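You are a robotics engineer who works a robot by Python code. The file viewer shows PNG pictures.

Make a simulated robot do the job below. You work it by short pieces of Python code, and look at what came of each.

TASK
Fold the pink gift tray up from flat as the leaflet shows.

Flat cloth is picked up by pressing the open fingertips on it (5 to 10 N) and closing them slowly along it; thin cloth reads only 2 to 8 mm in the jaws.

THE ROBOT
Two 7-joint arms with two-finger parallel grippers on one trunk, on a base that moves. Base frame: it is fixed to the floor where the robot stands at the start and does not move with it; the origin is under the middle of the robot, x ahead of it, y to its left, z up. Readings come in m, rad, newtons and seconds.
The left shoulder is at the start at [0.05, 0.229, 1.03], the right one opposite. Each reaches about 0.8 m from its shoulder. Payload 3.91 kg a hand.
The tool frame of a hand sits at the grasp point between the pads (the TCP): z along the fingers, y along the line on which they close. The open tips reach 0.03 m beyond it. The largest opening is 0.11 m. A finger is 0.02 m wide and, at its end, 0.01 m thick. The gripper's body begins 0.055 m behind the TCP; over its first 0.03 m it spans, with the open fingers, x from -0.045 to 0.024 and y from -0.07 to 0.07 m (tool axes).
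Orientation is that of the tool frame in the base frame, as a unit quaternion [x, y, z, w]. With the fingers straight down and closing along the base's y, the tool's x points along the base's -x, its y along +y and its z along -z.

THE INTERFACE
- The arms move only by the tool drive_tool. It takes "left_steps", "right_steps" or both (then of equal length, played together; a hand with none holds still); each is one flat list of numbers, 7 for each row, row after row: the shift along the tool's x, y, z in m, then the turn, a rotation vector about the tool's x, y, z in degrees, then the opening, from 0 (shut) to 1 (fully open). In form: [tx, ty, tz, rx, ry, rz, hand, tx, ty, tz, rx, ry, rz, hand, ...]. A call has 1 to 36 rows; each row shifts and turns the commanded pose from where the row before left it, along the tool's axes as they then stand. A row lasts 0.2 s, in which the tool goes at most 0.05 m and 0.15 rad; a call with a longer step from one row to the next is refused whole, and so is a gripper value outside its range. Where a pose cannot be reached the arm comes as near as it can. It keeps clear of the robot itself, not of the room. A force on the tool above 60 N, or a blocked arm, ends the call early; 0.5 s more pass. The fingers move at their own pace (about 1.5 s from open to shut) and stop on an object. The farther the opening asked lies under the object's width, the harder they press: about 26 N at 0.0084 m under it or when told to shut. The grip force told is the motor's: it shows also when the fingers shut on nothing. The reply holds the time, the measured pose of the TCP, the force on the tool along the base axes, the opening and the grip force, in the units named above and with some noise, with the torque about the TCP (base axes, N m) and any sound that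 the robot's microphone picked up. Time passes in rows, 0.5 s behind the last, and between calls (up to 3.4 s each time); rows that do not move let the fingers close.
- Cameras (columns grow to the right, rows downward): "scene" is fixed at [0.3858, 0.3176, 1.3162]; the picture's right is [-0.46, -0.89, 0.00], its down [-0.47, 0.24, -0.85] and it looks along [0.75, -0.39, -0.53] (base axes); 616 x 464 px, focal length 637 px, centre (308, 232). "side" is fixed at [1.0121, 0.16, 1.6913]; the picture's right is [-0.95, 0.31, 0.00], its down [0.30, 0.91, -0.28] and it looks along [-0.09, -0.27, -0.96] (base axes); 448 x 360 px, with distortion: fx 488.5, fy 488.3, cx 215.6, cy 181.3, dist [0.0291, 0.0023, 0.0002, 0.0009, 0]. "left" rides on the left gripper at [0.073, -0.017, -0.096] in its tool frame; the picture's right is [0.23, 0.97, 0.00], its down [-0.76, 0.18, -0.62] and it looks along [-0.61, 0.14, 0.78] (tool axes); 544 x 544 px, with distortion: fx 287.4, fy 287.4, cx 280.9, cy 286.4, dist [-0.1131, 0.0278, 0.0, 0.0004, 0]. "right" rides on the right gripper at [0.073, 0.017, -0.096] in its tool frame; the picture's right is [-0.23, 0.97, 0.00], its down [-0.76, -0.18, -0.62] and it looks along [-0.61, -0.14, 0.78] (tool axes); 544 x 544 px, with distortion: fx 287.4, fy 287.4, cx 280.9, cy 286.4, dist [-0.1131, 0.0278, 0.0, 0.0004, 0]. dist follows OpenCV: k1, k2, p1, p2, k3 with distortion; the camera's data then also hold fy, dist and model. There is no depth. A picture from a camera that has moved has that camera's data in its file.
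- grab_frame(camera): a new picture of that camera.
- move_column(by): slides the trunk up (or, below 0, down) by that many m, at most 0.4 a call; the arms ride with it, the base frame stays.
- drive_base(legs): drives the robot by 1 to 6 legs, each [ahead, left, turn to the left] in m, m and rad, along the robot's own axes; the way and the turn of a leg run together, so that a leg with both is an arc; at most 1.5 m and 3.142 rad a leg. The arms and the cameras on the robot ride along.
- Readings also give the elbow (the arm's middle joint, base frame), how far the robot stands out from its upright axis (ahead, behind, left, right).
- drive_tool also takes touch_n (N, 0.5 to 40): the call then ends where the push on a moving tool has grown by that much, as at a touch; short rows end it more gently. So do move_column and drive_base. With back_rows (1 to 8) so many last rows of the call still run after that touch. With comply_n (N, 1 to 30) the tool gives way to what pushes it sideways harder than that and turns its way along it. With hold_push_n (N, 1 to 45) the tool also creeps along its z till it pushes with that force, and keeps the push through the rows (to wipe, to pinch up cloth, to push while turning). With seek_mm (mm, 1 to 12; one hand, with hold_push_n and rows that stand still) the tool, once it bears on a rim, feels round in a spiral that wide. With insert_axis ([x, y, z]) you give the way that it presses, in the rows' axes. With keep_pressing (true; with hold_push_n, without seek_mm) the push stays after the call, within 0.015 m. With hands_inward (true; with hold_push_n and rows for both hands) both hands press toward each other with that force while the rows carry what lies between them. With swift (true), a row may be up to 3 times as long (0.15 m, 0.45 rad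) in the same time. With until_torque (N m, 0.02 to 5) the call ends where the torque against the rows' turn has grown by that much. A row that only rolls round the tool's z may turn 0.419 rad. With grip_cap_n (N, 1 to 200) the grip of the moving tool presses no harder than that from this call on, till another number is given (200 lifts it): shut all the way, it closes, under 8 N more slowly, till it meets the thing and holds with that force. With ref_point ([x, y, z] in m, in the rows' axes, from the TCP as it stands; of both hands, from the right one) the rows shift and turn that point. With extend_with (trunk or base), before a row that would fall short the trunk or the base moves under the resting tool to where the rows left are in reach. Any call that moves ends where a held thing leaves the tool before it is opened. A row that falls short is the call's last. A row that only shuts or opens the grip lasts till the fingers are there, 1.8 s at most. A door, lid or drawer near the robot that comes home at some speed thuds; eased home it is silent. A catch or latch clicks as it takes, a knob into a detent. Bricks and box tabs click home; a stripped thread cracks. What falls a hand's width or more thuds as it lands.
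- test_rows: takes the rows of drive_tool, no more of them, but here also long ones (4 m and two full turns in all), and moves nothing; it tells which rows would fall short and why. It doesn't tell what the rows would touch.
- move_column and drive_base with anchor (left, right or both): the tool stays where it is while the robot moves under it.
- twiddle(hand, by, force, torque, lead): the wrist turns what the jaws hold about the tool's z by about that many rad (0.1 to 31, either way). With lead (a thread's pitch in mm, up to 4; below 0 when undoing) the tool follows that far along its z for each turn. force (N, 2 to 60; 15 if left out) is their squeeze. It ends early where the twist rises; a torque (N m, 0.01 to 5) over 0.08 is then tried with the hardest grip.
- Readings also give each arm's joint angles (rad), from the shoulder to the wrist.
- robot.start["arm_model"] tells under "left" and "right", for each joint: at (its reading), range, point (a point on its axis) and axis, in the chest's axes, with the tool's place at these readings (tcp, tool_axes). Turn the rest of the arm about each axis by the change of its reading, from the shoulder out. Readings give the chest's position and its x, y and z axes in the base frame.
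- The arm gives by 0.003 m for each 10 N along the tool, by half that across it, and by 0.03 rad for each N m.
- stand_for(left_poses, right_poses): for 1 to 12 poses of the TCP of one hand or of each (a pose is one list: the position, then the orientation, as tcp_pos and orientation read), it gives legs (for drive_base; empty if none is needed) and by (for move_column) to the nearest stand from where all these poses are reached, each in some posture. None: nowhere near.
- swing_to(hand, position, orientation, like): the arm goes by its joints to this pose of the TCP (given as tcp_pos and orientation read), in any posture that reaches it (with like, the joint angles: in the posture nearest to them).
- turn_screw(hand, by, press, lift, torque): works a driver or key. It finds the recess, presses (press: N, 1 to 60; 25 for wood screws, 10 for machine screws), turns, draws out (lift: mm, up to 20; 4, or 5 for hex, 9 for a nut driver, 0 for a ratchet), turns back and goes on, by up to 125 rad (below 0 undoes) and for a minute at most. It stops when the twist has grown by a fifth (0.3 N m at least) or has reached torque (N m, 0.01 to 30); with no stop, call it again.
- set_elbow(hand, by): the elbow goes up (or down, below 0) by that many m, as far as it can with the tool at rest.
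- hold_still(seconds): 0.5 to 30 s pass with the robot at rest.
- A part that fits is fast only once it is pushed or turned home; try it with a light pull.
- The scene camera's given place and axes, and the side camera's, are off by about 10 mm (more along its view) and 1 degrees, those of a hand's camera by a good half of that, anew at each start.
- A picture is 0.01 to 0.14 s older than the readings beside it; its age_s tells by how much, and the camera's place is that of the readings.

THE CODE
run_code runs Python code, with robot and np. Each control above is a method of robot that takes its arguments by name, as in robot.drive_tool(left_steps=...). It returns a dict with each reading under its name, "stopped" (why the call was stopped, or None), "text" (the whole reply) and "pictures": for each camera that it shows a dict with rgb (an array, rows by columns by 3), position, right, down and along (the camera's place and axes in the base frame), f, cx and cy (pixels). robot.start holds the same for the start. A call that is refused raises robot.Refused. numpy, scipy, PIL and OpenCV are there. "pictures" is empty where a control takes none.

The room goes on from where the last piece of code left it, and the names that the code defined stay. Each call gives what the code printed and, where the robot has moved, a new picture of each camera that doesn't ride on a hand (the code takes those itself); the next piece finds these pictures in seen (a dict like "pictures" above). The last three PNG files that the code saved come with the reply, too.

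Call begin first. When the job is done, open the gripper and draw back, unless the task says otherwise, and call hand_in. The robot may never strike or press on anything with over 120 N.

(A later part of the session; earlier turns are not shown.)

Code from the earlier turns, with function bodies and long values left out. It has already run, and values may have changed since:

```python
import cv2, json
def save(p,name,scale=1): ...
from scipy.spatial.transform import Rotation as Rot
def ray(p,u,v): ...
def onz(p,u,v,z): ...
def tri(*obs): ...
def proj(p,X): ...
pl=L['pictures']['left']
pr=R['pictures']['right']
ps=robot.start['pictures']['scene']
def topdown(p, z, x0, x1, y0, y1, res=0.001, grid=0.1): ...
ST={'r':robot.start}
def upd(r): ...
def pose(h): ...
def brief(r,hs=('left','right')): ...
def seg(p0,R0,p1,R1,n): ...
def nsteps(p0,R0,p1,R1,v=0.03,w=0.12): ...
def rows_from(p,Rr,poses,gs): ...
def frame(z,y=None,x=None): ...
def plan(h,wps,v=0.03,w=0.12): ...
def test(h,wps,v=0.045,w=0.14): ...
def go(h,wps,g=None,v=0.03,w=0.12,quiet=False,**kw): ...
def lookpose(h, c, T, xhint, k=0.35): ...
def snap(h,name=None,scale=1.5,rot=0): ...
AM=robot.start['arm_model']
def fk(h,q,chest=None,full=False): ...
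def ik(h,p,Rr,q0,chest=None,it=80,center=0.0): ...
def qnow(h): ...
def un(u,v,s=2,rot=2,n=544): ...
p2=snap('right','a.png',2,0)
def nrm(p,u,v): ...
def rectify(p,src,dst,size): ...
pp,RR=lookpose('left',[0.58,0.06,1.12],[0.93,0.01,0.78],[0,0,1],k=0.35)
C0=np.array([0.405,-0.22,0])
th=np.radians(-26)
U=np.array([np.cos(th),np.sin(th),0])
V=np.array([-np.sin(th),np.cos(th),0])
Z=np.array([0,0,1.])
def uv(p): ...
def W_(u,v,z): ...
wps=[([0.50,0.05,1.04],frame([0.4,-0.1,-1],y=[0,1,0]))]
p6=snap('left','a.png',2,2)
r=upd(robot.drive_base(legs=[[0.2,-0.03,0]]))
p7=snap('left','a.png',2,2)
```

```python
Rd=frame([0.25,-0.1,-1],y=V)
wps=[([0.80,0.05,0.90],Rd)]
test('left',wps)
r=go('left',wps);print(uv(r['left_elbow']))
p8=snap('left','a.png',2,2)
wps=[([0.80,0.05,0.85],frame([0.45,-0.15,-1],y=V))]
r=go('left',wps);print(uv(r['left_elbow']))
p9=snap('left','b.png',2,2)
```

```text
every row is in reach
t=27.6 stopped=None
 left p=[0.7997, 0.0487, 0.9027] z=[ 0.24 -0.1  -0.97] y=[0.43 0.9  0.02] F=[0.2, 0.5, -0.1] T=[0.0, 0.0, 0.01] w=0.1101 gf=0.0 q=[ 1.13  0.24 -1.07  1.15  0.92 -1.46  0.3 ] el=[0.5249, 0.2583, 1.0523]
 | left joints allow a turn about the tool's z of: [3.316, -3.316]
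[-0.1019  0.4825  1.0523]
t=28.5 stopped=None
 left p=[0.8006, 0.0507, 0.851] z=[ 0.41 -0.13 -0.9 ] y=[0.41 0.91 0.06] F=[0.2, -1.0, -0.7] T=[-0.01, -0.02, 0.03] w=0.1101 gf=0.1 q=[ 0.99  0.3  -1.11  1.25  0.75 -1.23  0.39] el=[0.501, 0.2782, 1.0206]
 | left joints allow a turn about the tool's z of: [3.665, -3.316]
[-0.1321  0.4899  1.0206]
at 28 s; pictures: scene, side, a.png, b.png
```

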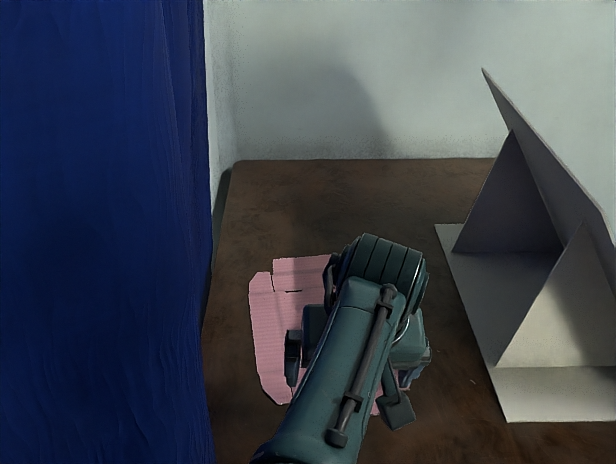

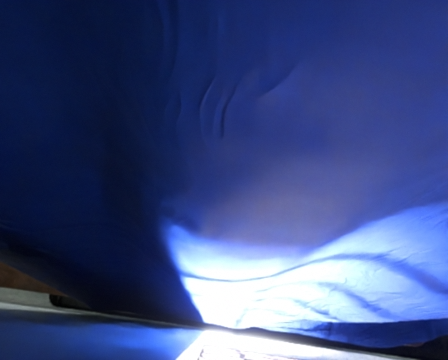

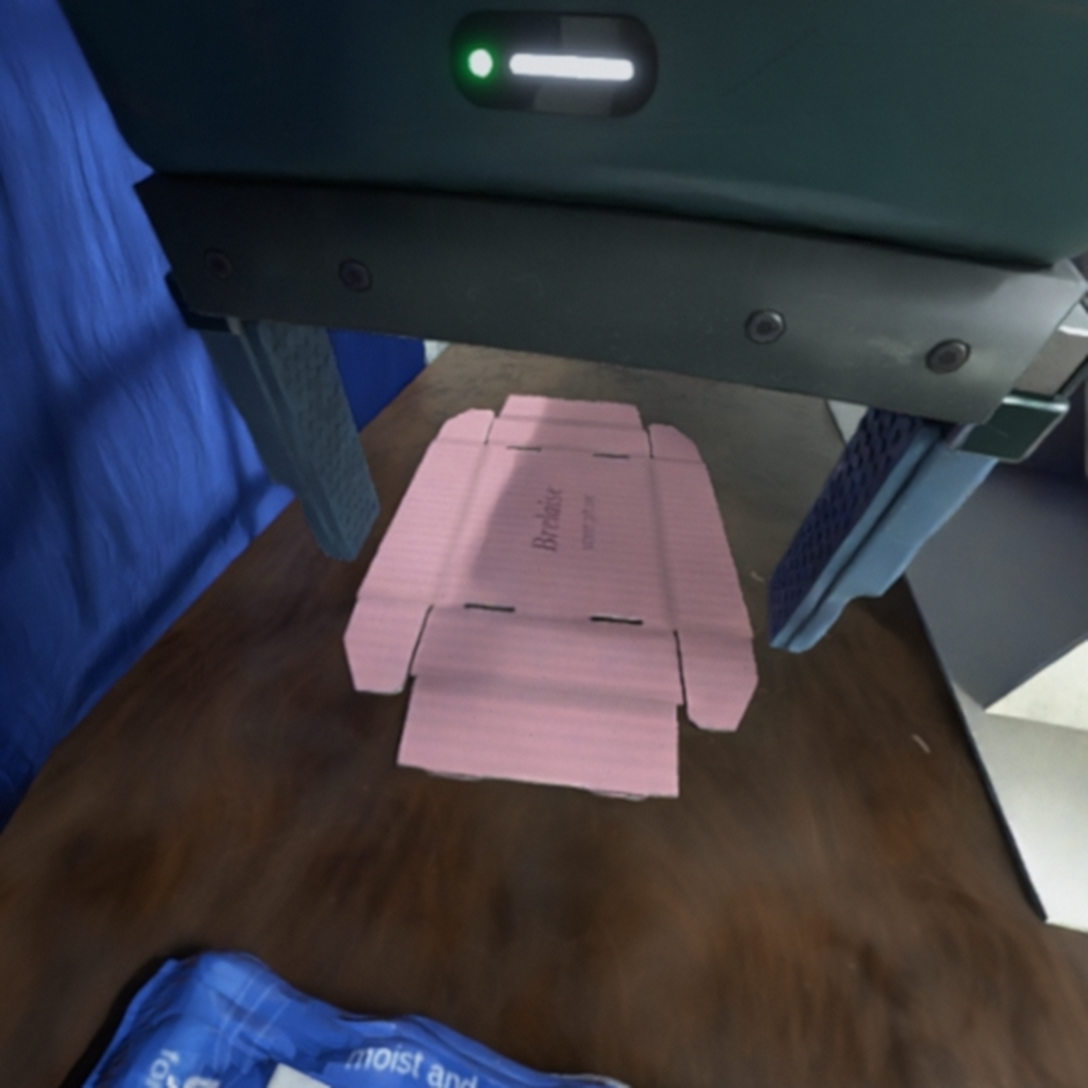

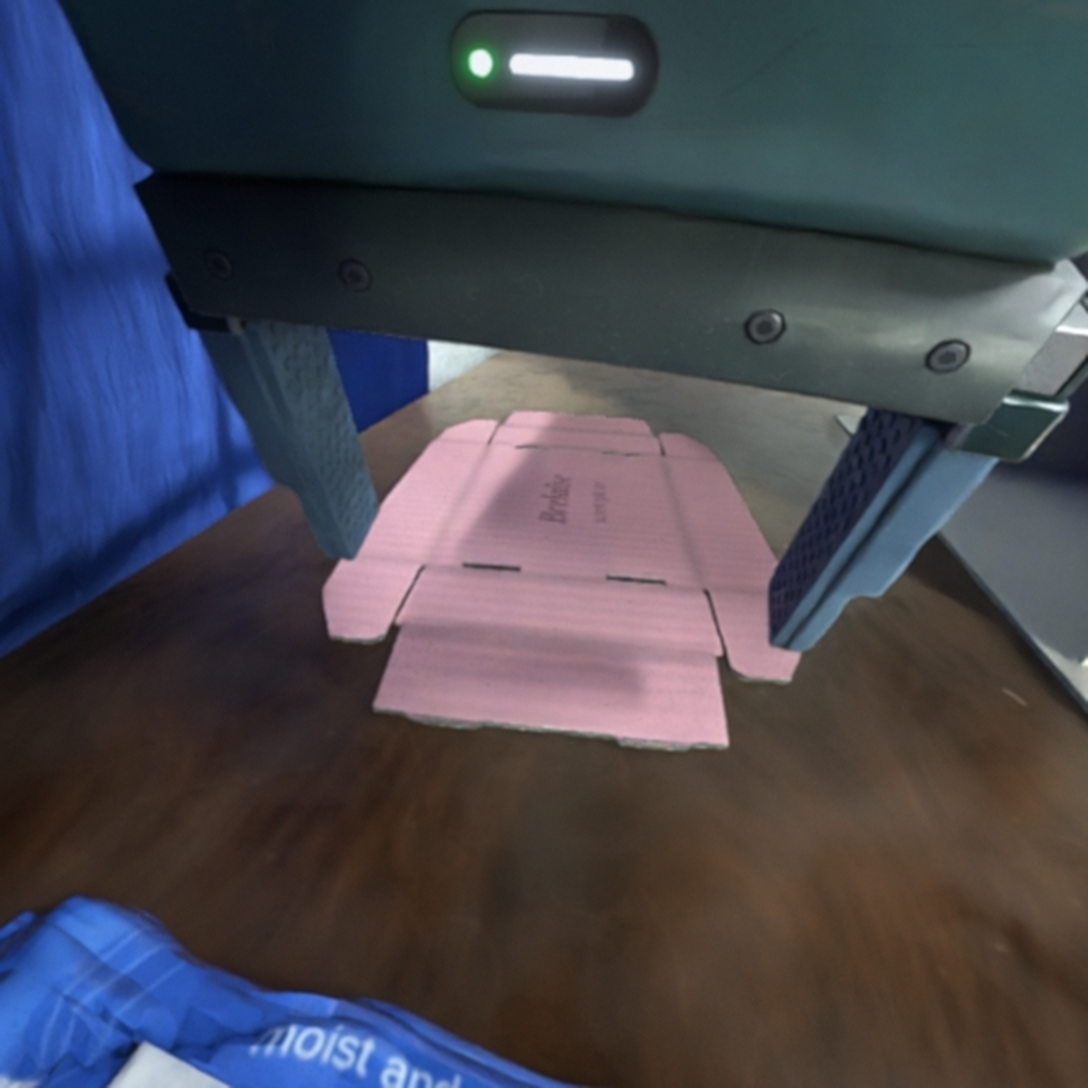

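```python
pts={'nfL':[(401,731),(398,763),(374,708)],'nfR':[(533,815),(678,795),(728,745)],'slL':[(483,666),(465,605),(464,565)],'slR':[(577,717),(642,622),(665,582)],
'earL':[(401,687),(356,688),(330,636)],'earR':[(590,800),(736,730),(791,681)],'ffL':[(594,535),(509,396),(514,412)],'ffR':[(682,572),(637,405),(646,420)],'cL':[(462,659),(432,605),(425,566)],'cR':[(597,731),(676,630),(706,590)]}
for k,v in pts.items():
    X,e=tri(*[(p,*un(*a)) for p,a in zip((p7,p8,p9),v)]);print(k,X,uv(X),e)
def topuv(p,z,u0,u1,v0,v1,res=0.0005,grid=0.05):
    us=np.arange(u1,u0,-res);vs=np.arange(v1,v0,-res)
    X,Y=np.meshgrid(us,vs,indexing='ij')
    P=C0+X.reshape(-1,1)*U+Y.reshape(-1,1)*V+z*Z
    w=proj(p,P).astype(np.float32)
    D=P-np.array(p['position']);dep=D@np.array(p['along'])
    w[(dep/np.linalg.norm(D,axis=1)<0.5)]=-10
    im=cv2.remap(p['rgb'],w[:,0].reshape(X.shape),w[:,1].reshape(X.shape),cv2.INTER_CUBIC)
    if grid:
        ov=im.copy()
        for g in np.arange(np.ceil(u0/grid)*grid,u1,grid):
            r=int(round((u1-g)/res));cv2.line(ov,(0,r),(im.shape[1],r),(0,255,0),1);cv2.putText(im,'%.2f'%g,(2,r-2),0,0.4,(255,255,0),1);cv2.putText(ov,'%.2f'%g,(2,r-2),0,0.4,(255,255,0),1)
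        for g in np.arange(np.ceil(v0/grid)*grid,v1,grid):
            c=int(round((v1-g)/res));cv2.line(ov,(c,0),(c,im.shape[0]),(0,255,0),1);cv2.putText(im,'%.2f'%g,(c+2,12),0,0.4,(255,255,0),1);cv2.putText(ov,'%.2f'%g,(c+2,12),0,0.4,(255,255,0),1)
        im=cv2.addWeighted(im,0.6,ov,0.4,0)
    return im
save(np.hstack([topuv(p,0.775,0.2,0.62,0.3,0.6) for p in (ps,p7,p8)]),'a.png')
```

```text
nfL [0.8199 0.0864 0.7842] [0.2386 0.4573 0.7842] [0.0021, 0.0014, 0.0011]
nfR [ 0.7869 -0.0069  0.7857] [0.2499 0.3589 0.7857] [0.0017, 0.0011, 0.0012]
slL [0.8975 0.0505 0.7808] [0.3241 0.459  0.7808] [0.0015, 0.0017, 0.0005]
slR [ 0.8675 -0.0252  0.7852] [0.3303 0.3779 0.7852] [0.0026, 0.0019, 0.0012]
earL [0.858  0.101  0.7811] [0.2664 0.487  0.7811] [0.0013, 0.0013, 0.001]
earR [ 0.8055 -0.0397  0.7863] [0.281  0.3376 0.7863] [0.0021, 0.0011, 0.0014]
ffL [ 1.125  -0.0178  0.7778] [0.5585 0.4974 0.7778] [0.0014, 0.0019, 0.0004]
ffR [ 1.0877 -0.1129  0.7816] [0.5666 0.3956 0.7816] [0.0025, 0.0018, 0.0008]
cL [0.8983 0.0665 0.7818] [0.3178 0.4737 0.7818] [0.0016, 0.0016, 0.0006]
cR [ 0.8613 -0.0402  0.7835] [0.3313 0.3616 0.7835] [0.0025, 0.0017, 0.001]
at 28 s; pictures: a.png
```

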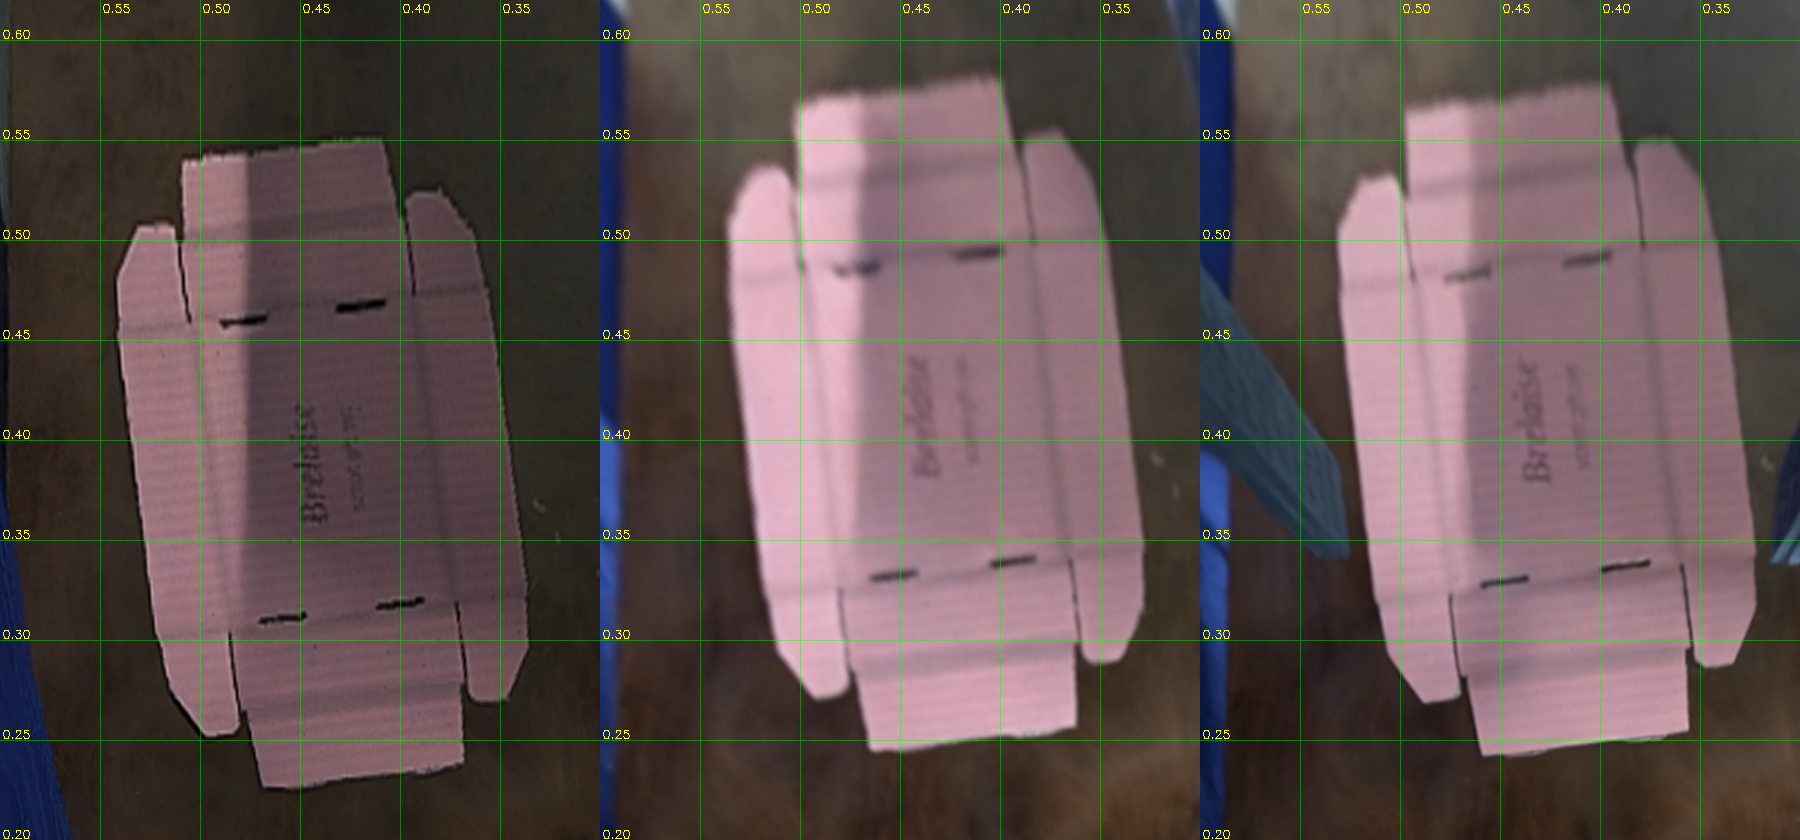

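```python
def crop(p,c,half=60,s=6,pts=None,rot=0):
    im=p['rgb'] if isinstance(p,dict) else p
    x0,y0=int(c[0]-half),int(c[1]-half)
    M=np.array([[s,0,-x0*s+(s-1)/2],[0,s,-y0*s+(s-1)/2]],float)
    o=cv2.warpAffine(im,M,(2*half*s,2*half*s),flags=cv2.INTER_CUBIC)
    if pts is not None:
        for q in pts:
            w=M@np.r_[q,1];cv2.circle(o,(int(round(w[0])),int(round(w[1]))),3,(0,255,0),-1)
    for g in range((x0//20+1)*20,x0+2*half,20):
        X=int((g-x0)*s+(s-1)/2);cv2.line(o,(X,0),(X,8),(255,255,0),1);cv2.putText(o,str(g),(X-12,22),0,0.4,(255,255,0),1)
    for g in range((y0//20+1)*20,y0+2*half,20):
        Y=int((g-y0)*s+(s-1)/2);cv2.line(o,(0,Y),(8,Y),(255,255,0),1);cv2.putText(o,str(g),(10,Y+4),0,0.4,(255,255,0),1)
    return o
out=[]
for h,pic in (('left',pl),('right',pr)):
    p0=np.array(robot.start[h+'_tcp_pos']);R0=Rot.from_quat(robot.start[h+'_orientation'])
    print(h,R0.inv().apply(pic['position']-p0),R0.inv().apply(np.array([pic['right'],pic['down'],pic['along']])))
    use=p9 if h=='left' else p2
    row=[]
    for sy in (-1,1):
        Q=np.array([[sx*0.01,sy*yy,zz] for sx in(-1,1) for yy in (0.055,0.065) for zz in (0.03,0.0)])
        w=proj(pic,p0+R0.apply(Q));print(w.round(1).tolist())
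        row.append(crop(use,w.mean(0),60,6,w))
    out.append(np.hstack(row))
save(np.vstack(out),'a.png')
```

```text
left [ 0.071  -0.0173 -0.0946] [[ 0.2274  0.9738 -0.0011]
 [-0.7626  0.1773 -0.6223]
 [-0.6057  0.1424  0.7829]]
[[170.6, 241.7], [149.3, 277.4], [150.8, 238.0], [125.7, 273.2], [170.9, 204.7], [146.8, 236.1], [149.4, 200.6], [120.7, 231.3]]
[[374.8, 281.1], [390.7, 319.7], [390.9, 284.3], [409.1, 322.8], [390.9, 251.0], [411.6, 287.5], [407.9, 254.9], [431.2, 291.5]]
right [ 0.0717  0.0182 -0.0955] [[-0.2266  0.974  -0.0018]
 [-0.7619 -0.1784 -0.6227]
 [-0.6068 -0.1397  0.7825]]
[[185.7, 281.3], [169.9, 319.6], [169.7, 284.5], [151.7, 322.7], [169.7, 251.4], [149.2, 287.8], [152.8, 255.4], [129.8, 291.8]]
[[388.0, 241.9], [408.7, 277.5], [407.7, 238.3], [432.1, 273.2], [387.5, 205.4], [410.8, 236.6], [408.9, 201.3], [436.7, 231.8]]
at 28 s; pictures: a.png
```

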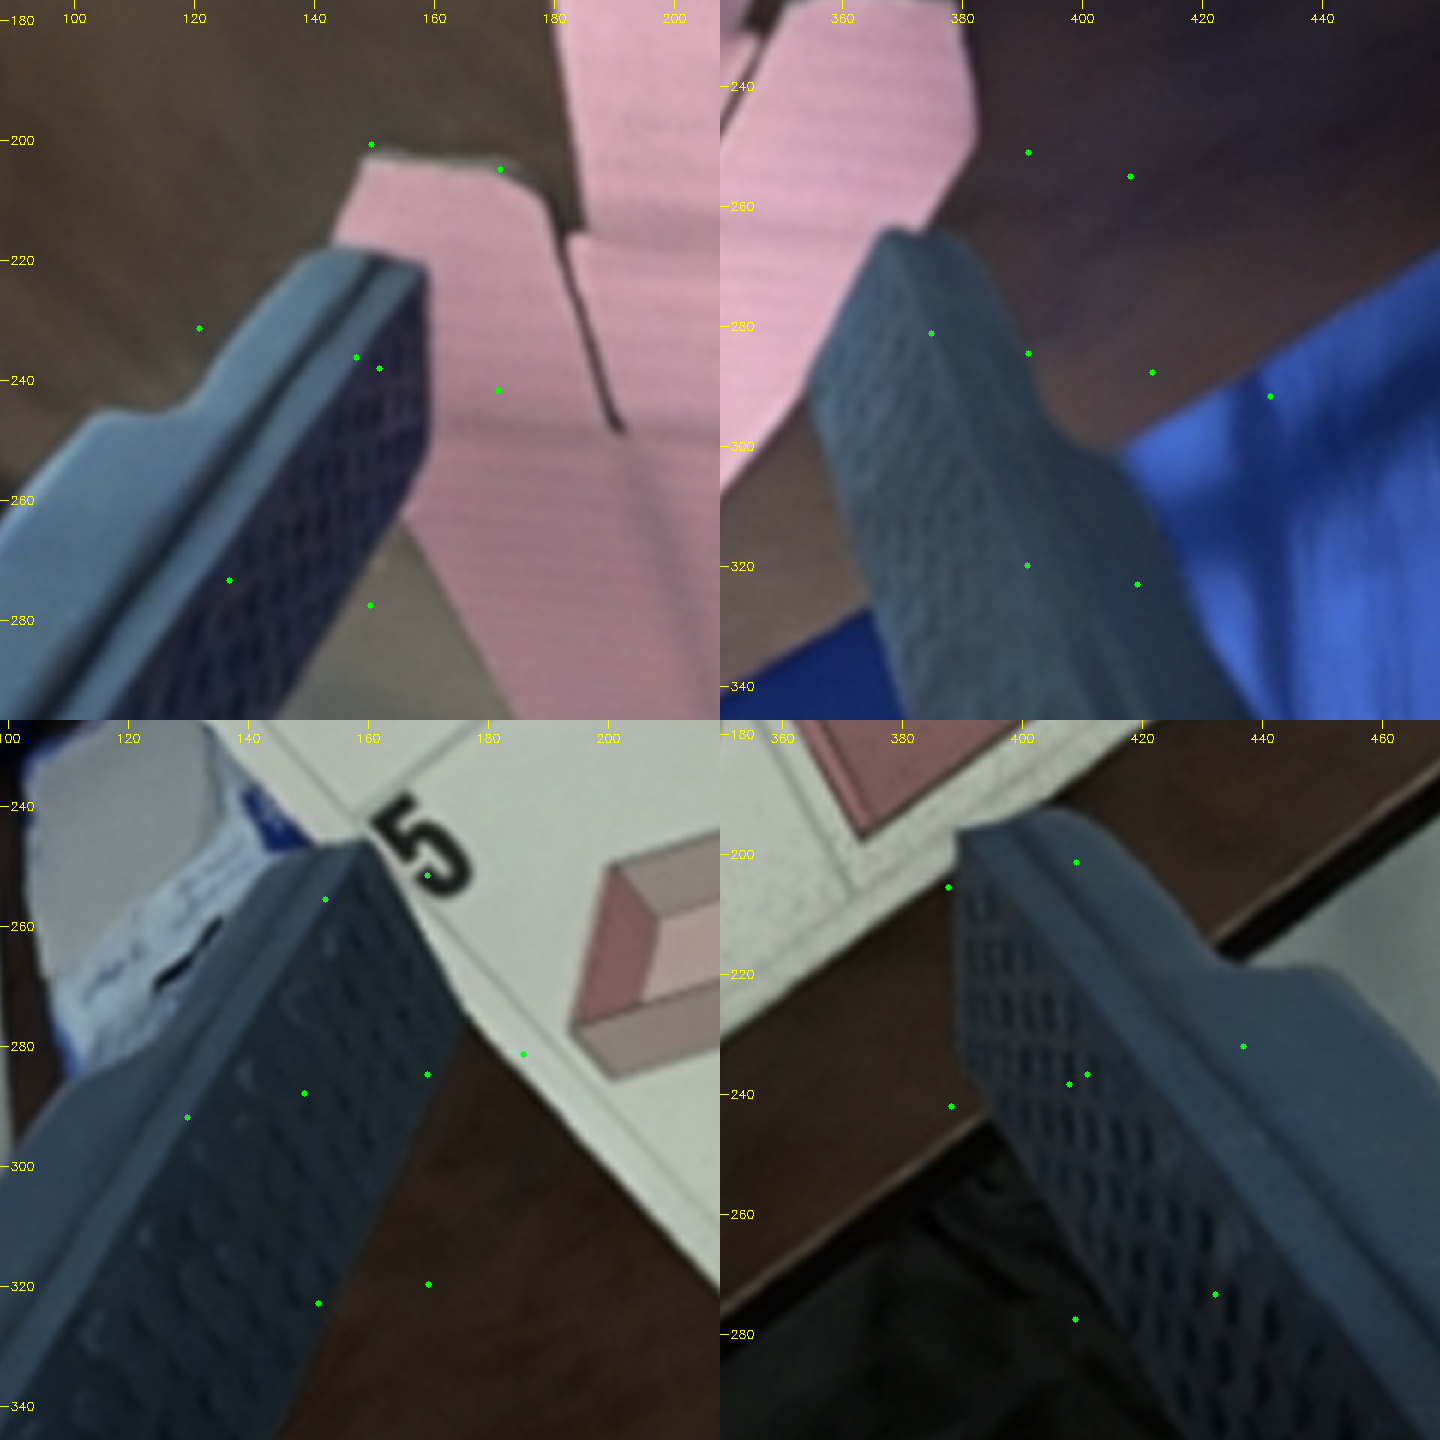

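```python
def snap2(h,name=None,scale=2,rot=0):
    r=robot.grab_frame(camera=h);p=r['pictures'][h]
    # recover the tool pose that the camera data stand for
    p['hand']=h
    if name: save(np.ascontiguousarray(np.rot90(p['rgb'],rot)),name,scale)
    return p
def still(t=0.5): return upd(robot.hold_still(seconds=t))
views=[];offs=[]
T=np.array([0.93,0.0,0.78])
cands=[([0.76,0.05,1.02],-U),([0.78,0.12,0.98],-U+V*0.8),([0.76,-0.02,0.98],-U-V*0.8),([0.80,0.06,1.05],-U*0.2+V),([0.74,0.07,0.96],-U)]
for c,xh in cands:
    pp,RR=lookpose('left',c,T,np.array(xh)-0.8*Z,k=0.15)
    q,e1,e2=ik('left',pp,RR,qnow('left'));P,_,pt,_=fk('left',q,full=True)
    print(uv(pp),RR.as_matrix()[:,2],q,round(e1,3),uv(pt[3]),uv(pt[5]))
```

```text
[0.2839 0.4148 0.9326] [ 0.0889 -0.0926 -0.9917] [ 1.3533 -0.0667 -1.048   0.4752  1.0396 -1.4869  0.0583] 0.0 [-0.0394  0.4093  1.1208] [0.261  0.4233 1.121 ]
[0.2807 0.4474 0.9043] [ 0.2261 -0.0989 -0.9691] [ 1.2681  0.1044 -1.1505  0.7231  1.0525 -1.3402 -0.457 ] 0.0 [-0.0667  0.4539  1.0928] [0.2339 0.4455 1.0884]
[0.304  0.3891 0.8983] [ 0.2207 -0.1463 -0.9643] [ 1.2234 -0.0827 -0.93    0.5803  0.8464 -1.3402  0.6991] 0.0 [-0.0464  0.4017  1.084 ] [0.2542 0.3957 1.0815]
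[0.2991 0.4144 0.9487] [ 0.2486  0.2927 -0.9233] [ 1.461  -0.3396 -1.3565  0.1312  0.9219 -1.4119 -0.8832] 0.0 [-0.0185  0.3261  1.1505] [0.2805 0.3437 1.1242]
[0.274  0.4209 0.8919] [ 0.2662 -0.1931 -0.9444] [ 1.1473  0.1592 -1.0429  0.9228  0.9699 -1.3122  0.1792] 0.0 [-0.0862  0.4642  1.0598] [0.2125 0.4317 1.0713]
at 28 s; pictures: none, as the robot has not moved
```

```python
ims=[]
for c,xh in cands:
    pp,RR=lookpose('left',c,T,np.array(xh)-0.8*Z,k=0.15)
    r=go('left',[(pp,RR)],quiet=True)
    a=np.array(r['left_tcp_pos'])-pp
    r=still(0.5);p=snap2('left');P_,R_=pose('left')
    off=R_.inv().apply(p['position']-P_)
    print(r['stopped'],a,P_-pp,np.degrees((RR.inv()*R_).as_rotvec()),off,R_.inv().apply(p['along']),R_.inv().apply(p['right']),uv(r['left_elbow']))
    views.append(p);ims.append(np.rot90(p['rgb'],2))
save(np.vstack([np.hstack(ims[:3]),np.hstack(ims[3:]+[np.rot90(p8['rgb'],2)])]),'a.png')
```

```text
None [ 0.0003 -0.0014 -0.0021] [ 0.0003 -0.001  -0.0035] [0.1192 0.2152 0.3273] [ 0.073  -0.019  -0.0944] [-0.608   0.14    0.7815] [0.227  0.9739 0.0022] [-0.0393  0.4033  1.1183]
None [-0.0018  0.002   0.0011] [-0.0017  0.0019  0.0012] [-0.052  -0.2541 -0.2697] [ 0.0717 -0.0182 -0.0945] [-0.6047  0.144   0.7834] [ 0.2296  0.9733 -0.0017] [-0.0683  0.4493  1.0867]
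None [ 0.0015  0.0005 -0.001 ] [ 0.0014  0.0004 -0.0009] [ 0.1536  0.1568 -0.1415] [ 0.0718 -0.0186 -0.0952] [-0.6053  0.1428  0.7831] [ 0.2259  0.9742 -0.0031] [-0.046   0.3967  1.0876]
None [-0.005  -0.0197 -0.0395] [-0.005  -0.0199 -0.0396] [ 18.0973 -10.4749 -67.7489] [ 0.0722 -0.0172 -0.0968] [-0.6074  0.1438  0.7812] [ 0.2284  0.9735 -0.0016] [-0.0228  0.3505  1.1331]
None [-0.0021 -0.0005  0.0003] [-0.0021 -0.0002  0.0004] [ 0.1684 -0.1586  0.0037] [ 0.0718 -0.0184 -0.0951] [-0.6044  0.1448  0.7835] [ 0.2314  0.9729 -0.0014] [-0.0876  0.4622  1.0502]
at 39 s; pictures: scene, side, a.png
```

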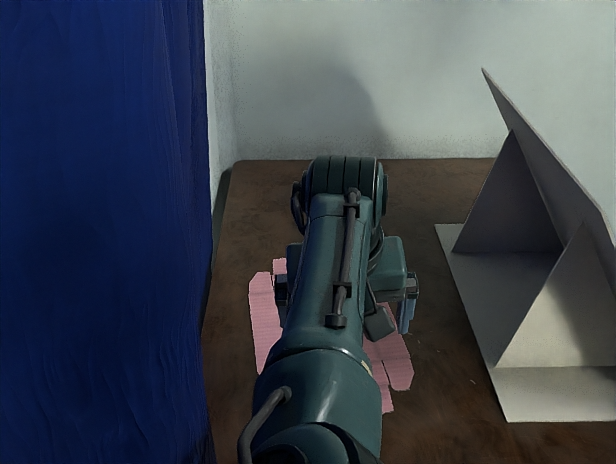

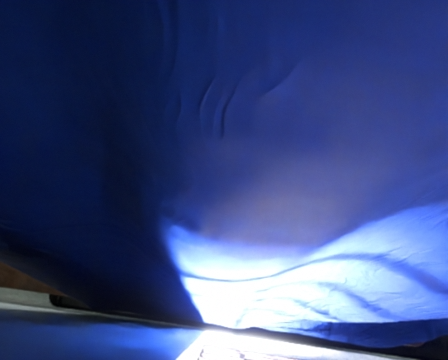

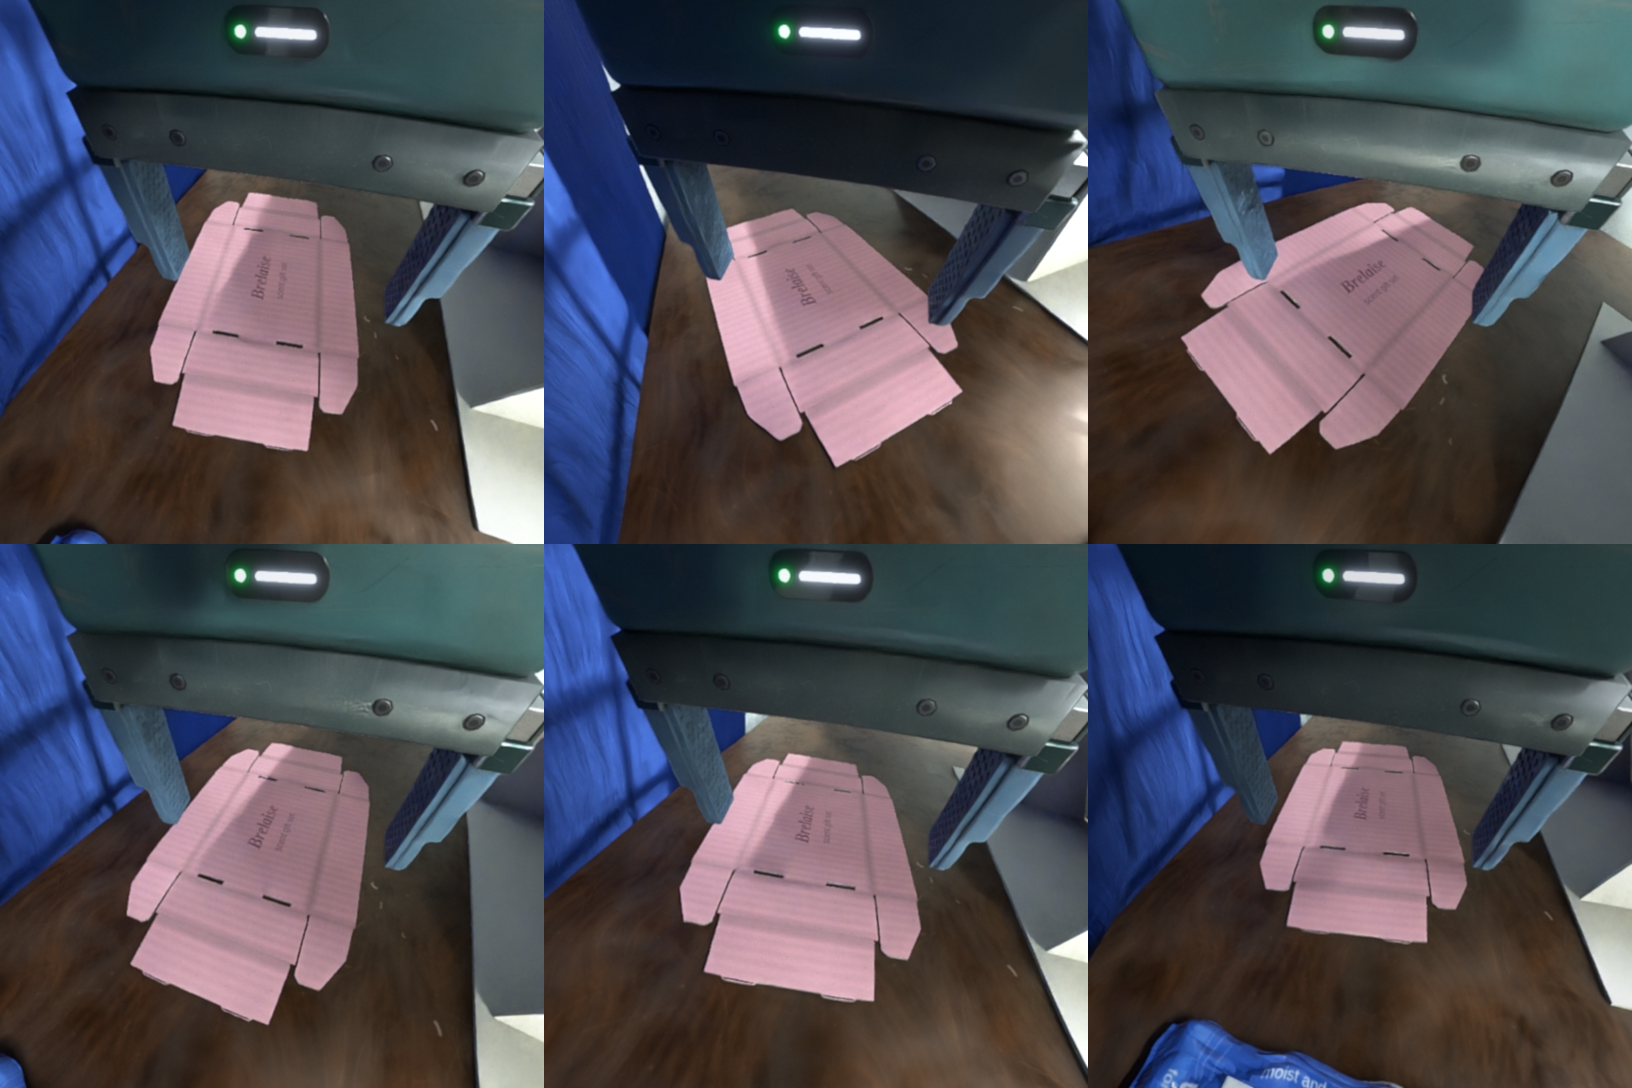

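```python
from scipy.optimize import least_squares
def corr(p,x):
    Rm=np.stack([p['right'],p['down'],p['along']],1);u_,_,vt=np.linalg.svd(Rm);Rm=u_@vt
    R2=Rm@cv2.Rodrigues(np.array(x[3:6],float))[0];q=dict(p)
    q['position']=np.array(p['position'])+Rm@np.array(x[:3]);q['right'],q['down'],q['along']=R2.T
    return q
def toolcam(h):
    sg=-1 if h=='left' else 1
    return dict(position=np.array([0.0725,sg*0.0176,-0.0955]),right=np.array([-sg*0.2285,0.9735,0]),down=np.array([-0.762,-sg*0.1788,-0.6225]),along=np.array([-0.606,-sg*0.1422,0.7826]),f=287.4,fy=287.4,cx=280.9,cy=286.4,dist=pl['dist'])
TIP={'left':[((0.01,-0.055,0.03),(159,221)),((-0.01,-0.055,0.03),(159.5,251)),((0.01,0.055,0.03),(367.5,264)),((-0.01,0.055,0.03),(354.5,290))],
 'right':[((0.01,0.055,0.03),(389,196)),((-0.01,0.055,0.03),(389,236.5)),((0.01,-0.055,0.03),(160,245.5)),((-0.01,-0.055,0.03),(176,273))]}
ref=topuv(views[0],0.78,0.2,0.62,0.3,0.6,grid=0)
save(topuv(views[0],0.78,0.2,0.62,0.3,0.6,res=0.0004,grid=0.02),'a.png')
```

```text
at 39 s; pictures: a.png
```

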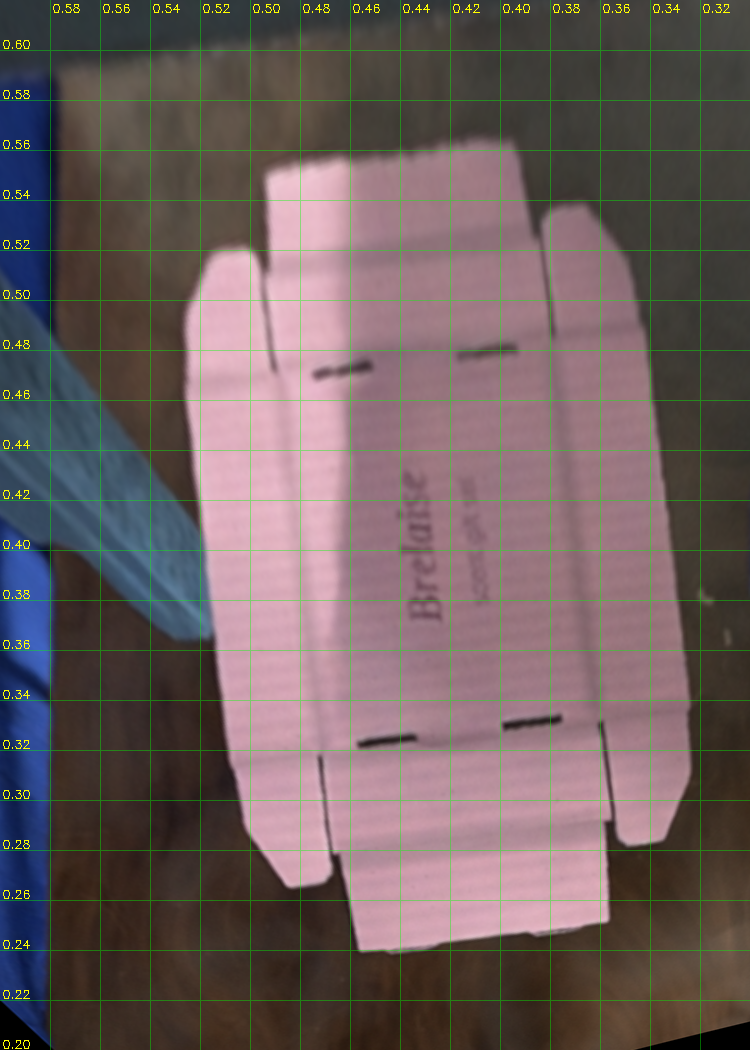

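```python
F0={'s1':(387,741),'s2':(532,722),'s3':(343,370),'s4':(487,352),'nfL':(360,950),'nfR':(609,920),'ffL':(266,173),'ffR':(514,141),'eNL':(288,887),'eNR':(664,839),'eFL':(213,252),'eFR':(588,204),'cNL':(320,757),'cNR':(601,722),'cFL':(274,372),'cFR':(553,337),'txt':(420,560),'kNR':(691,772),'kNL':(246,828)}
names=list(F0);X0=np.array([W_(0.62-b*0.0004,0.6-a*0.0004,0.78) for a,b in F0.values()])
def patch(p,X,half,res=0.0004):
    g=(np.arange(2*half+1)-half)*res;A,B=np.meshgrid(g,g,indexing='ij')
    P=X+A.reshape(-1,1)*U+B.reshape(-1,1)*V;w=proj(p,P).astype(np.float32)
    im=cv2.remap(p['rgb'],w[:,0].reshape(A.shape),w[:,1].reshape(A.shape),cv2.INTER_CUBIC).astype(np.float32)
    return np.log(im[...,0]+10)
def match(pref,Xr,p,X,half=35,sr=25,res=0.0004):
    t=patch(pref,Xr,half);s=patch(p,X,half+sr)
    t=t-cv2.GaussianBlur(t,(0,0),12);s=s-cv2.GaussianBlur(s,(0,0),12)
    m=cv2.matchTemplate(s,t,cv2.TM_CCOEFF_NORMED);i,j=np.unravel_index(m.argmax(),m.shape)
    if min(i,j)==0 or max(i,j)==2*sr: return None,0
    di=0.5*(m[i-1,j]-m[i+1,j])/(m[i-1,j]-2*m[i,j]+m[i+1,j]);dj=0.5*(m[i,j-1]-m[i,j+1])/(m[i,j-1]-2*m[i,j]+m[i,j+1])
    return proj(p,X+(i+di-sr)*res*U+(j+dj-sr)*res*V)[0],m[i,j]
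def bundle(h,vs,obs,X0,x0=None,tipw=0.5,fixX=None):
    n=len(X0);m=len(vs);tc=toolcam(h)
    def f(x):
        c=x[:6];X=x[6:6+3*n].reshape(n,3);d=x[6+3*n:].reshape(m,6);r=[]
        for i,p in enumerate(vs):
            if not obs[i]: continue
            ids=list(obs[i]);w=proj(corr(corr(p,d[i]),c),X[ids]);r.append((w-np.array([obs[i][k] for k in ids])).ravel()/0.4)
        r.append((d/np.r_[[0.0007]*3,[0.0015]*3]).ravel());r.append(c/np.r_[[0.005]*3,[0.012]*3])
        r.append((proj(corr(tc,c),[a for a,b in TIP[h]])-np.array([b for a,b in TIP[h]])).ravel()*tipw)
        r.append(((X-X0)/(0.05 if fixX is None else fixX)).ravel())
        return np.concatenate(r)
    x=np.r_[np.zeros(6) if x0 is None else x0,X0.ravel(),np.zeros(6*m)]
    s=least_squares(f,x,loss='soft_l1',f_scale=2,x_scale=0.001)
    c=s.x[:6];print('cam',c,'rms',np.sqrt(np.mean(s.fun**2)),'tip res',(proj(corr(tc,c),[a for a,b in TIP[h]])-np.array([b for a,b in TIP[h]])).round(1).tolist())
    return c,s.x[6:6+3*n].reshape(n,3),s.x[6+3*n:].reshape(m,6)
vs=views+[p7,p8,p9,p6]
cL=np.zeros(6);X=X0.copy();D=np.zeros((len(vs),6));refpix=proj(vs[0],X0)
for it in range(3):
    cv=[corr(corr(p,d),cL) for p,d in zip(vs,D)]
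    obs=[{k:refpix[k] for k in range(len(X))}]
    Xr=[onz(cv[0],*refpix[k],X[k][2]) for k in range(len(X))]
    for p in cv[1:]:
        o={}
        for k in range(len(X)):
            w,sc=match(cv[0],Xr[k],p,X[k],sr=30 if it==0 else 10)
            if sc>0.75:o[k]=w
        obs.append(o)
    print([len(o) for o in obs])
    cL,X,D=bundle('left',vs,obs,X,cL,tipw=0.3)
for n_,x in zip(names,X):print(n_,uv(x))
print(D)
```

```text
[19, 16, 17, 19, 18, 19, 19, 16, 11]
cam [ 0.0078 -0.0061 -0.0095 -0.0077  0.01   -0.0001] rms 0.42422041071527133 tip res [[1.6, 0.8], [1.6, 3.8], [-1.1, -0.6], [-1.9, 0.7]]
[19, 16, 17, 19, 18, 19, 19, 16, 12]
cam [ 0.008  -0.0062 -0.0096 -0.0079  0.0096  0.    ] rms 0.438347919491968 tip res [[1.5, 0.9], [1.5, 3.9], [-1.3, -0.5], [-2.1, 0.7]]
[19, 16, 17, 19, 18, 19, 19, 16, 12]
cam [ 0.008  -0.006  -0.0096 -0.0074  0.0096 -0.0004] rms 0.42290053783389026 tip res [[1.5, 0.8], [1.5, 3.8], [-1.3, -0.5], [-2.1, 0.7]]
s1 [0.3145 0.4554 0.7793]
s2 [0.3225 0.3961 0.7793]
s3 [0.467  0.4751 0.7791]
s4 [0.4748 0.4157 0.7791]
nfL [0.229  0.4654 0.7793]
nfR [0.2421 0.364  0.7787]
ffL [0.5489 0.5077 0.7788]
ffR [0.5623 0.4058 0.7789]
eNL [0.2548 0.4951 0.7789]
eNR [0.2753 0.3421 0.7789]
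eFL [0.5157 0.529  0.7793]
eFR [0.5358 0.3752 0.7789]
cNL [0.308  0.4827 0.7791]
cNR [0.3232 0.368  0.7792]
cFL [0.467  0.5035 0.7784]
cFR [0.481  0.3887 0.779 ]
txt [0.389  0.4425 0.7791]
kNR [0.3024 0.3314 0.7791]
kNL [0.2782 0.5123 0.7796]
[[ 0.0007  0.001  -0.0003 -0.0013  0.0012 -0.0008]
 [ 0.0004 -0.0002 -0.0004 -0.0008 -0.0005  0.0015]
 [ 0.0004 -0.001  -0.0002 -0.0003  0.     -0.0006]
 [-0.0009 -0.0007 -0.0002  0.0004 -0.0014 -0.0004]
 [ 0.0004  0.0003 -0.0004 -0.0001 -0.0004  0.0006]
 [-0.0007  0.0002  0.0004 -0.0003  0.0001 -0.0011]
 [ 0.     -0.0001  0.      0.0005  0.0007 -0.0003]
 [-0.0007 -0.0002  0.0007  0.0016 -0.0003  0.0007]
 [ 0.0004  0.0001  0.0001  0.0004  0.0009  0.0005]]
at 39 s; pictures: none, as the robot has not moved
```

```python
CC={'left':cL,'right':np.zeros(6)}
def cam(h,name=None,scale=2,rot=0,n=1):
    p=snap2(h,name,scale,rot);q=corr(p,CC[h]);q['raw']=p;return q
Xb=dict(zip(names,X))
ctr=np.mean([Xb[k] for k in('cNL','cNR','cFL','cFR')],0)
a_=(Xb['cFL']+Xb['cFR']-Xb['cNL']-Xb['cNR']+Xb['ffL']+Xb['ffR']-Xb['nfL']-Xb['nfR']);a_[2]=0;a_/=np.linalg.norm(a_);b_=np.cross(Z,a_)
BL={k:np.array([(x-ctr)@a_,(x-ctr)@b_,0]) for k,x in Xb.items()}
for k in BL: print(k,BL[k])
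print(ctr,a_)
# scene camera
o={}
for k in range(len(X)):
    best=(None,0)
    w,sc=match(cv[0],Xr[k],ps,X[k],sr=70)
    if sc>0.6:o[k]=w
ids=list(o)
s=least_squares(lambda c:np.r_[(proj(corr(ps,c),X[ids])-np.array([o[k] for k in ids])).ravel()/0.5,c/np.r_[0.01,0.01,0.02,0.017,0.017,0.017]],np.zeros(6),loss='soft_l1')
cS=s.x;print(len(ids),cS,s.fun.round(1))
r=go('left',[([0.57,0.12,1.0],frame([0.3,0,-1],y=[0,1,0]))]);print(uv(r['left_elbow']))
def base_to(u,v,head,**kw):
    x,y,hh=ST['r']['robot x, y, heading'];d=W_(u,v,0)[:2]-np.array([x,y])
    c,s=np.cos(hh),np.sin(hh);legs=[]
    if np.linalg.norm(d)>0.005: legs.append([c*d[0]+s*d[1],-s*d[0]+c*d[1],0])
    if abs(head-hh)>0.02: legs.append([0,0,head-hh])
    r=upd(robot.drive_base(legs=[[float(a) for a in l] for l in legs],**kw));x,y,hh=r['robot x, y, heading'];print('base',uv([x,y,0]),hh,r['stopped']);return r
r=base_to(-0.30,0.04,th);brief(r);print(uv(r['left_elbow']))
```

```text
s1 [-0.077   0.0299  0.    ]
s2 [-0.0768 -0.0299  0.    ]
s3 [0.0768 0.0297 0.    ]
s4 [ 0.0767 -0.0303  0.    ]
nfL [-0.1605  0.051   0.    ]
nfR [-0.1607 -0.0512  0.    ]
ffL [0.1621 0.0513 0.    ]
ffR [ 0.1622 -0.0515  0.    ]
eNL [-0.1311  0.0771  0.    ]
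eNR [-0.1307 -0.0773  0.    ]
eFL [0.132  0.0768 0.    ]
eFR [ 0.132  -0.0783  0.    ]
cNL [-0.0799  0.0578  0.    ]
cNR [-0.0798 -0.0578  0.    ]
cFL [0.0804 0.0578 0.    ]
cFR [ 0.0793 -0.0578  0.    ]
txt [-0.0049  0.0075  0.    ]
kNR [-0.1051 -0.0914  0.    ]
kNL [-0.1056  0.0911  0.    ]
[ 0.9509 -0.0014  0.7789] [ 0.9482 -0.3178  0.    ]
19 [ 0.002   0.0001 -0.0105  0.0102  0.0005 -0.0024] [ 0.8 -0.   0.  -0.1  1.   0.2  1.   0.4 -0.3 -0.1 -0.  -0.2 -0.4 -0.1 -0.2 -0.3 -0.5  0.4  0.   0.1 -0.  -0.4 -1.  -0.5  0.1 -1.3 -0.2  0.3 -0.2
  0.3  0.4  0.6 -0.4  0.   0.  -0.2  0.2  0.4  0.2  0.  -0.5  0.6  0.  -0.1]
t=41.2 stopped=None
 left p=[0.571, 0.1198, 1.0003] z=[ 0.28 -0.   -0.96] y=[ 0.  1. -0.] F=[0.0, -0.2, -0.5] T=[0.01, -0.02, -0.01] w=0.1101 gf=0.1 q=[ 1.21  0.77 -1.17  2.31  1.18 -1.8   1.38] el=[0.4682, 0.4051, 1.1004]
 | left joints allow a turn about the tool's z of: [4.538, -1.571]
[-0.2172  0.5895  1.1004]
base [-0.2997  0.0437  0.    ] -0.459 None
t=43.5 stopped=None
 left p=[0.558, -0.0863, 1.0029] z=[ 0.25 -0.13 -0.96] y=[0.45 0.89 0.  ] F=[0.4, -0.2, -0.1] T=[0.01, 0.0, 0.0] w=0.1101 gf=0.1 q=[ 1.21  0.77 -1.16  2.31  1.18 -1.81  1.38] el=[0.5906, 0.2164, 1.1021]
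 right p=[0.2227, -0.5621, 1.1278] z=[ 0.51  0.5  -0.7 ] y=[ 0.67 -0.74 -0.04] F=[0.0, 0.2, 0.5] T=[0.02, -0.05, 0.01] w=0.1100 gf=0.1 q=[ 1.57  1.95 -1.3   1.9  -0.74  1.55 -1.13] el=[-0.1169, -0.5009, 1.1825]
[-0.0245  0.4736  1.1021]
at 44 s; pictures: scene, side
```

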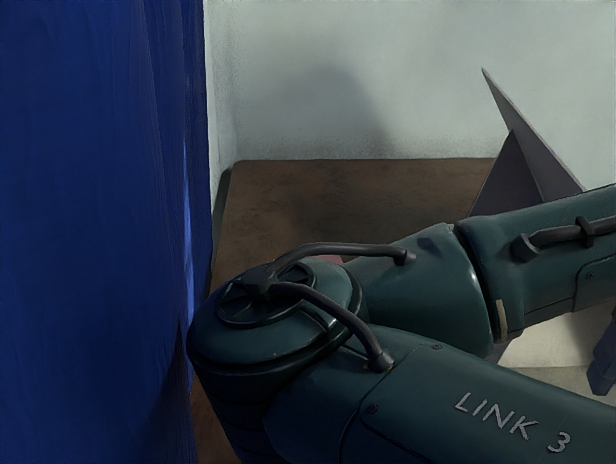

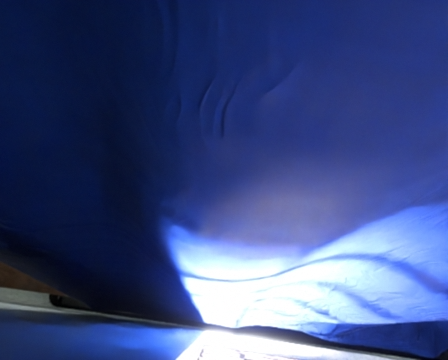

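```python
def predict(h,wps,v=0.03,w=0.12,q=None,show=True):
    p,Rr,poses=plan(h,wps,v,w);q=qnow(h) if q is None else q;els=[];qs=[];em=0
    for a,A in poses:
        q,e1,e2=ik(h,a,A,q,it=30);em=max(em,e1+0.3*e2);els.append(uv(fk(h,q,full=True)[2][3]));qs.append(q)
    els=np.array(els);qs=np.array(qs);rg=np.array(AM[h]['range'])
    mg=np.minimum(qs-rg[:,0],rg[:,1]-qs).min(0)
    if show: print(h,'pred: err %.4f'%em,'elbow vmax %.3f zmin %.3f'%(els[:,1].max(),els[:,2].min()),'end',els[-1],'q',q.round(2),'margins',mg.round(2))
    return q,els,em
Rp=frame(-Z,y=b_)
Pp=ctr-0.178*a_;Pp[2]=0.85
wps=[(W_(0.15,0.38,0.97),None),(Pp,Rp)]
predict('left',wps);test('left',wps)
r=go('left',wps)
r=go('left',[(Pp-0.03*Z,Rp)],v=0.01)
c1=cam('left','a.png',2,2)
```

```text
left pred: err 0.0000 elbow vmax 0.560 zmin 1.082 end [-0.0653  0.503   1.082 ] q [ 1.05  0.91 -1.19  1.32  1.28 -1.45  0.5 ] margins [1.78 1.27 1.37 0.22 1.58 0.25 1.72]
every row is in reach
t=50.4 stopped=None
 left p=[0.7815, 0.0541, 0.8517] z=[-0. -0. -1.] y=[ 0.32  0.95 -0.  ] F=[-0.3, 0.0, -0.8] T=[0.01, -0.01, 0.02] w=0.1101 gf=0.0 q=[ 1.04  0.91 -1.18  1.33  1.28 -1.46  0.51] el=[0.566, 0.2619, 1.0806]
 | left joints allow a turn about the tool's z of: [3.491, -2.443]
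t=51.8 stopped=None
 left p=[0.7827, 0.0553, 0.8167] z=[ 0.  0. -1.] y=[0.32 0.95 0.  ] F=[0.3, -0.6, -0.1] T=[0.01, 0.04, -0.01] w=0.1101 gf=0.1 q=[ 0.99  0.87 -1.19  1.26  1.24 -1.39  0.48] el=[0.5645, 0.253, 1.0676]
 | left joints allow a turn about the tool's z of: [3.491, -2.618]
at 52 s; pictures: scene, side, a.png
```

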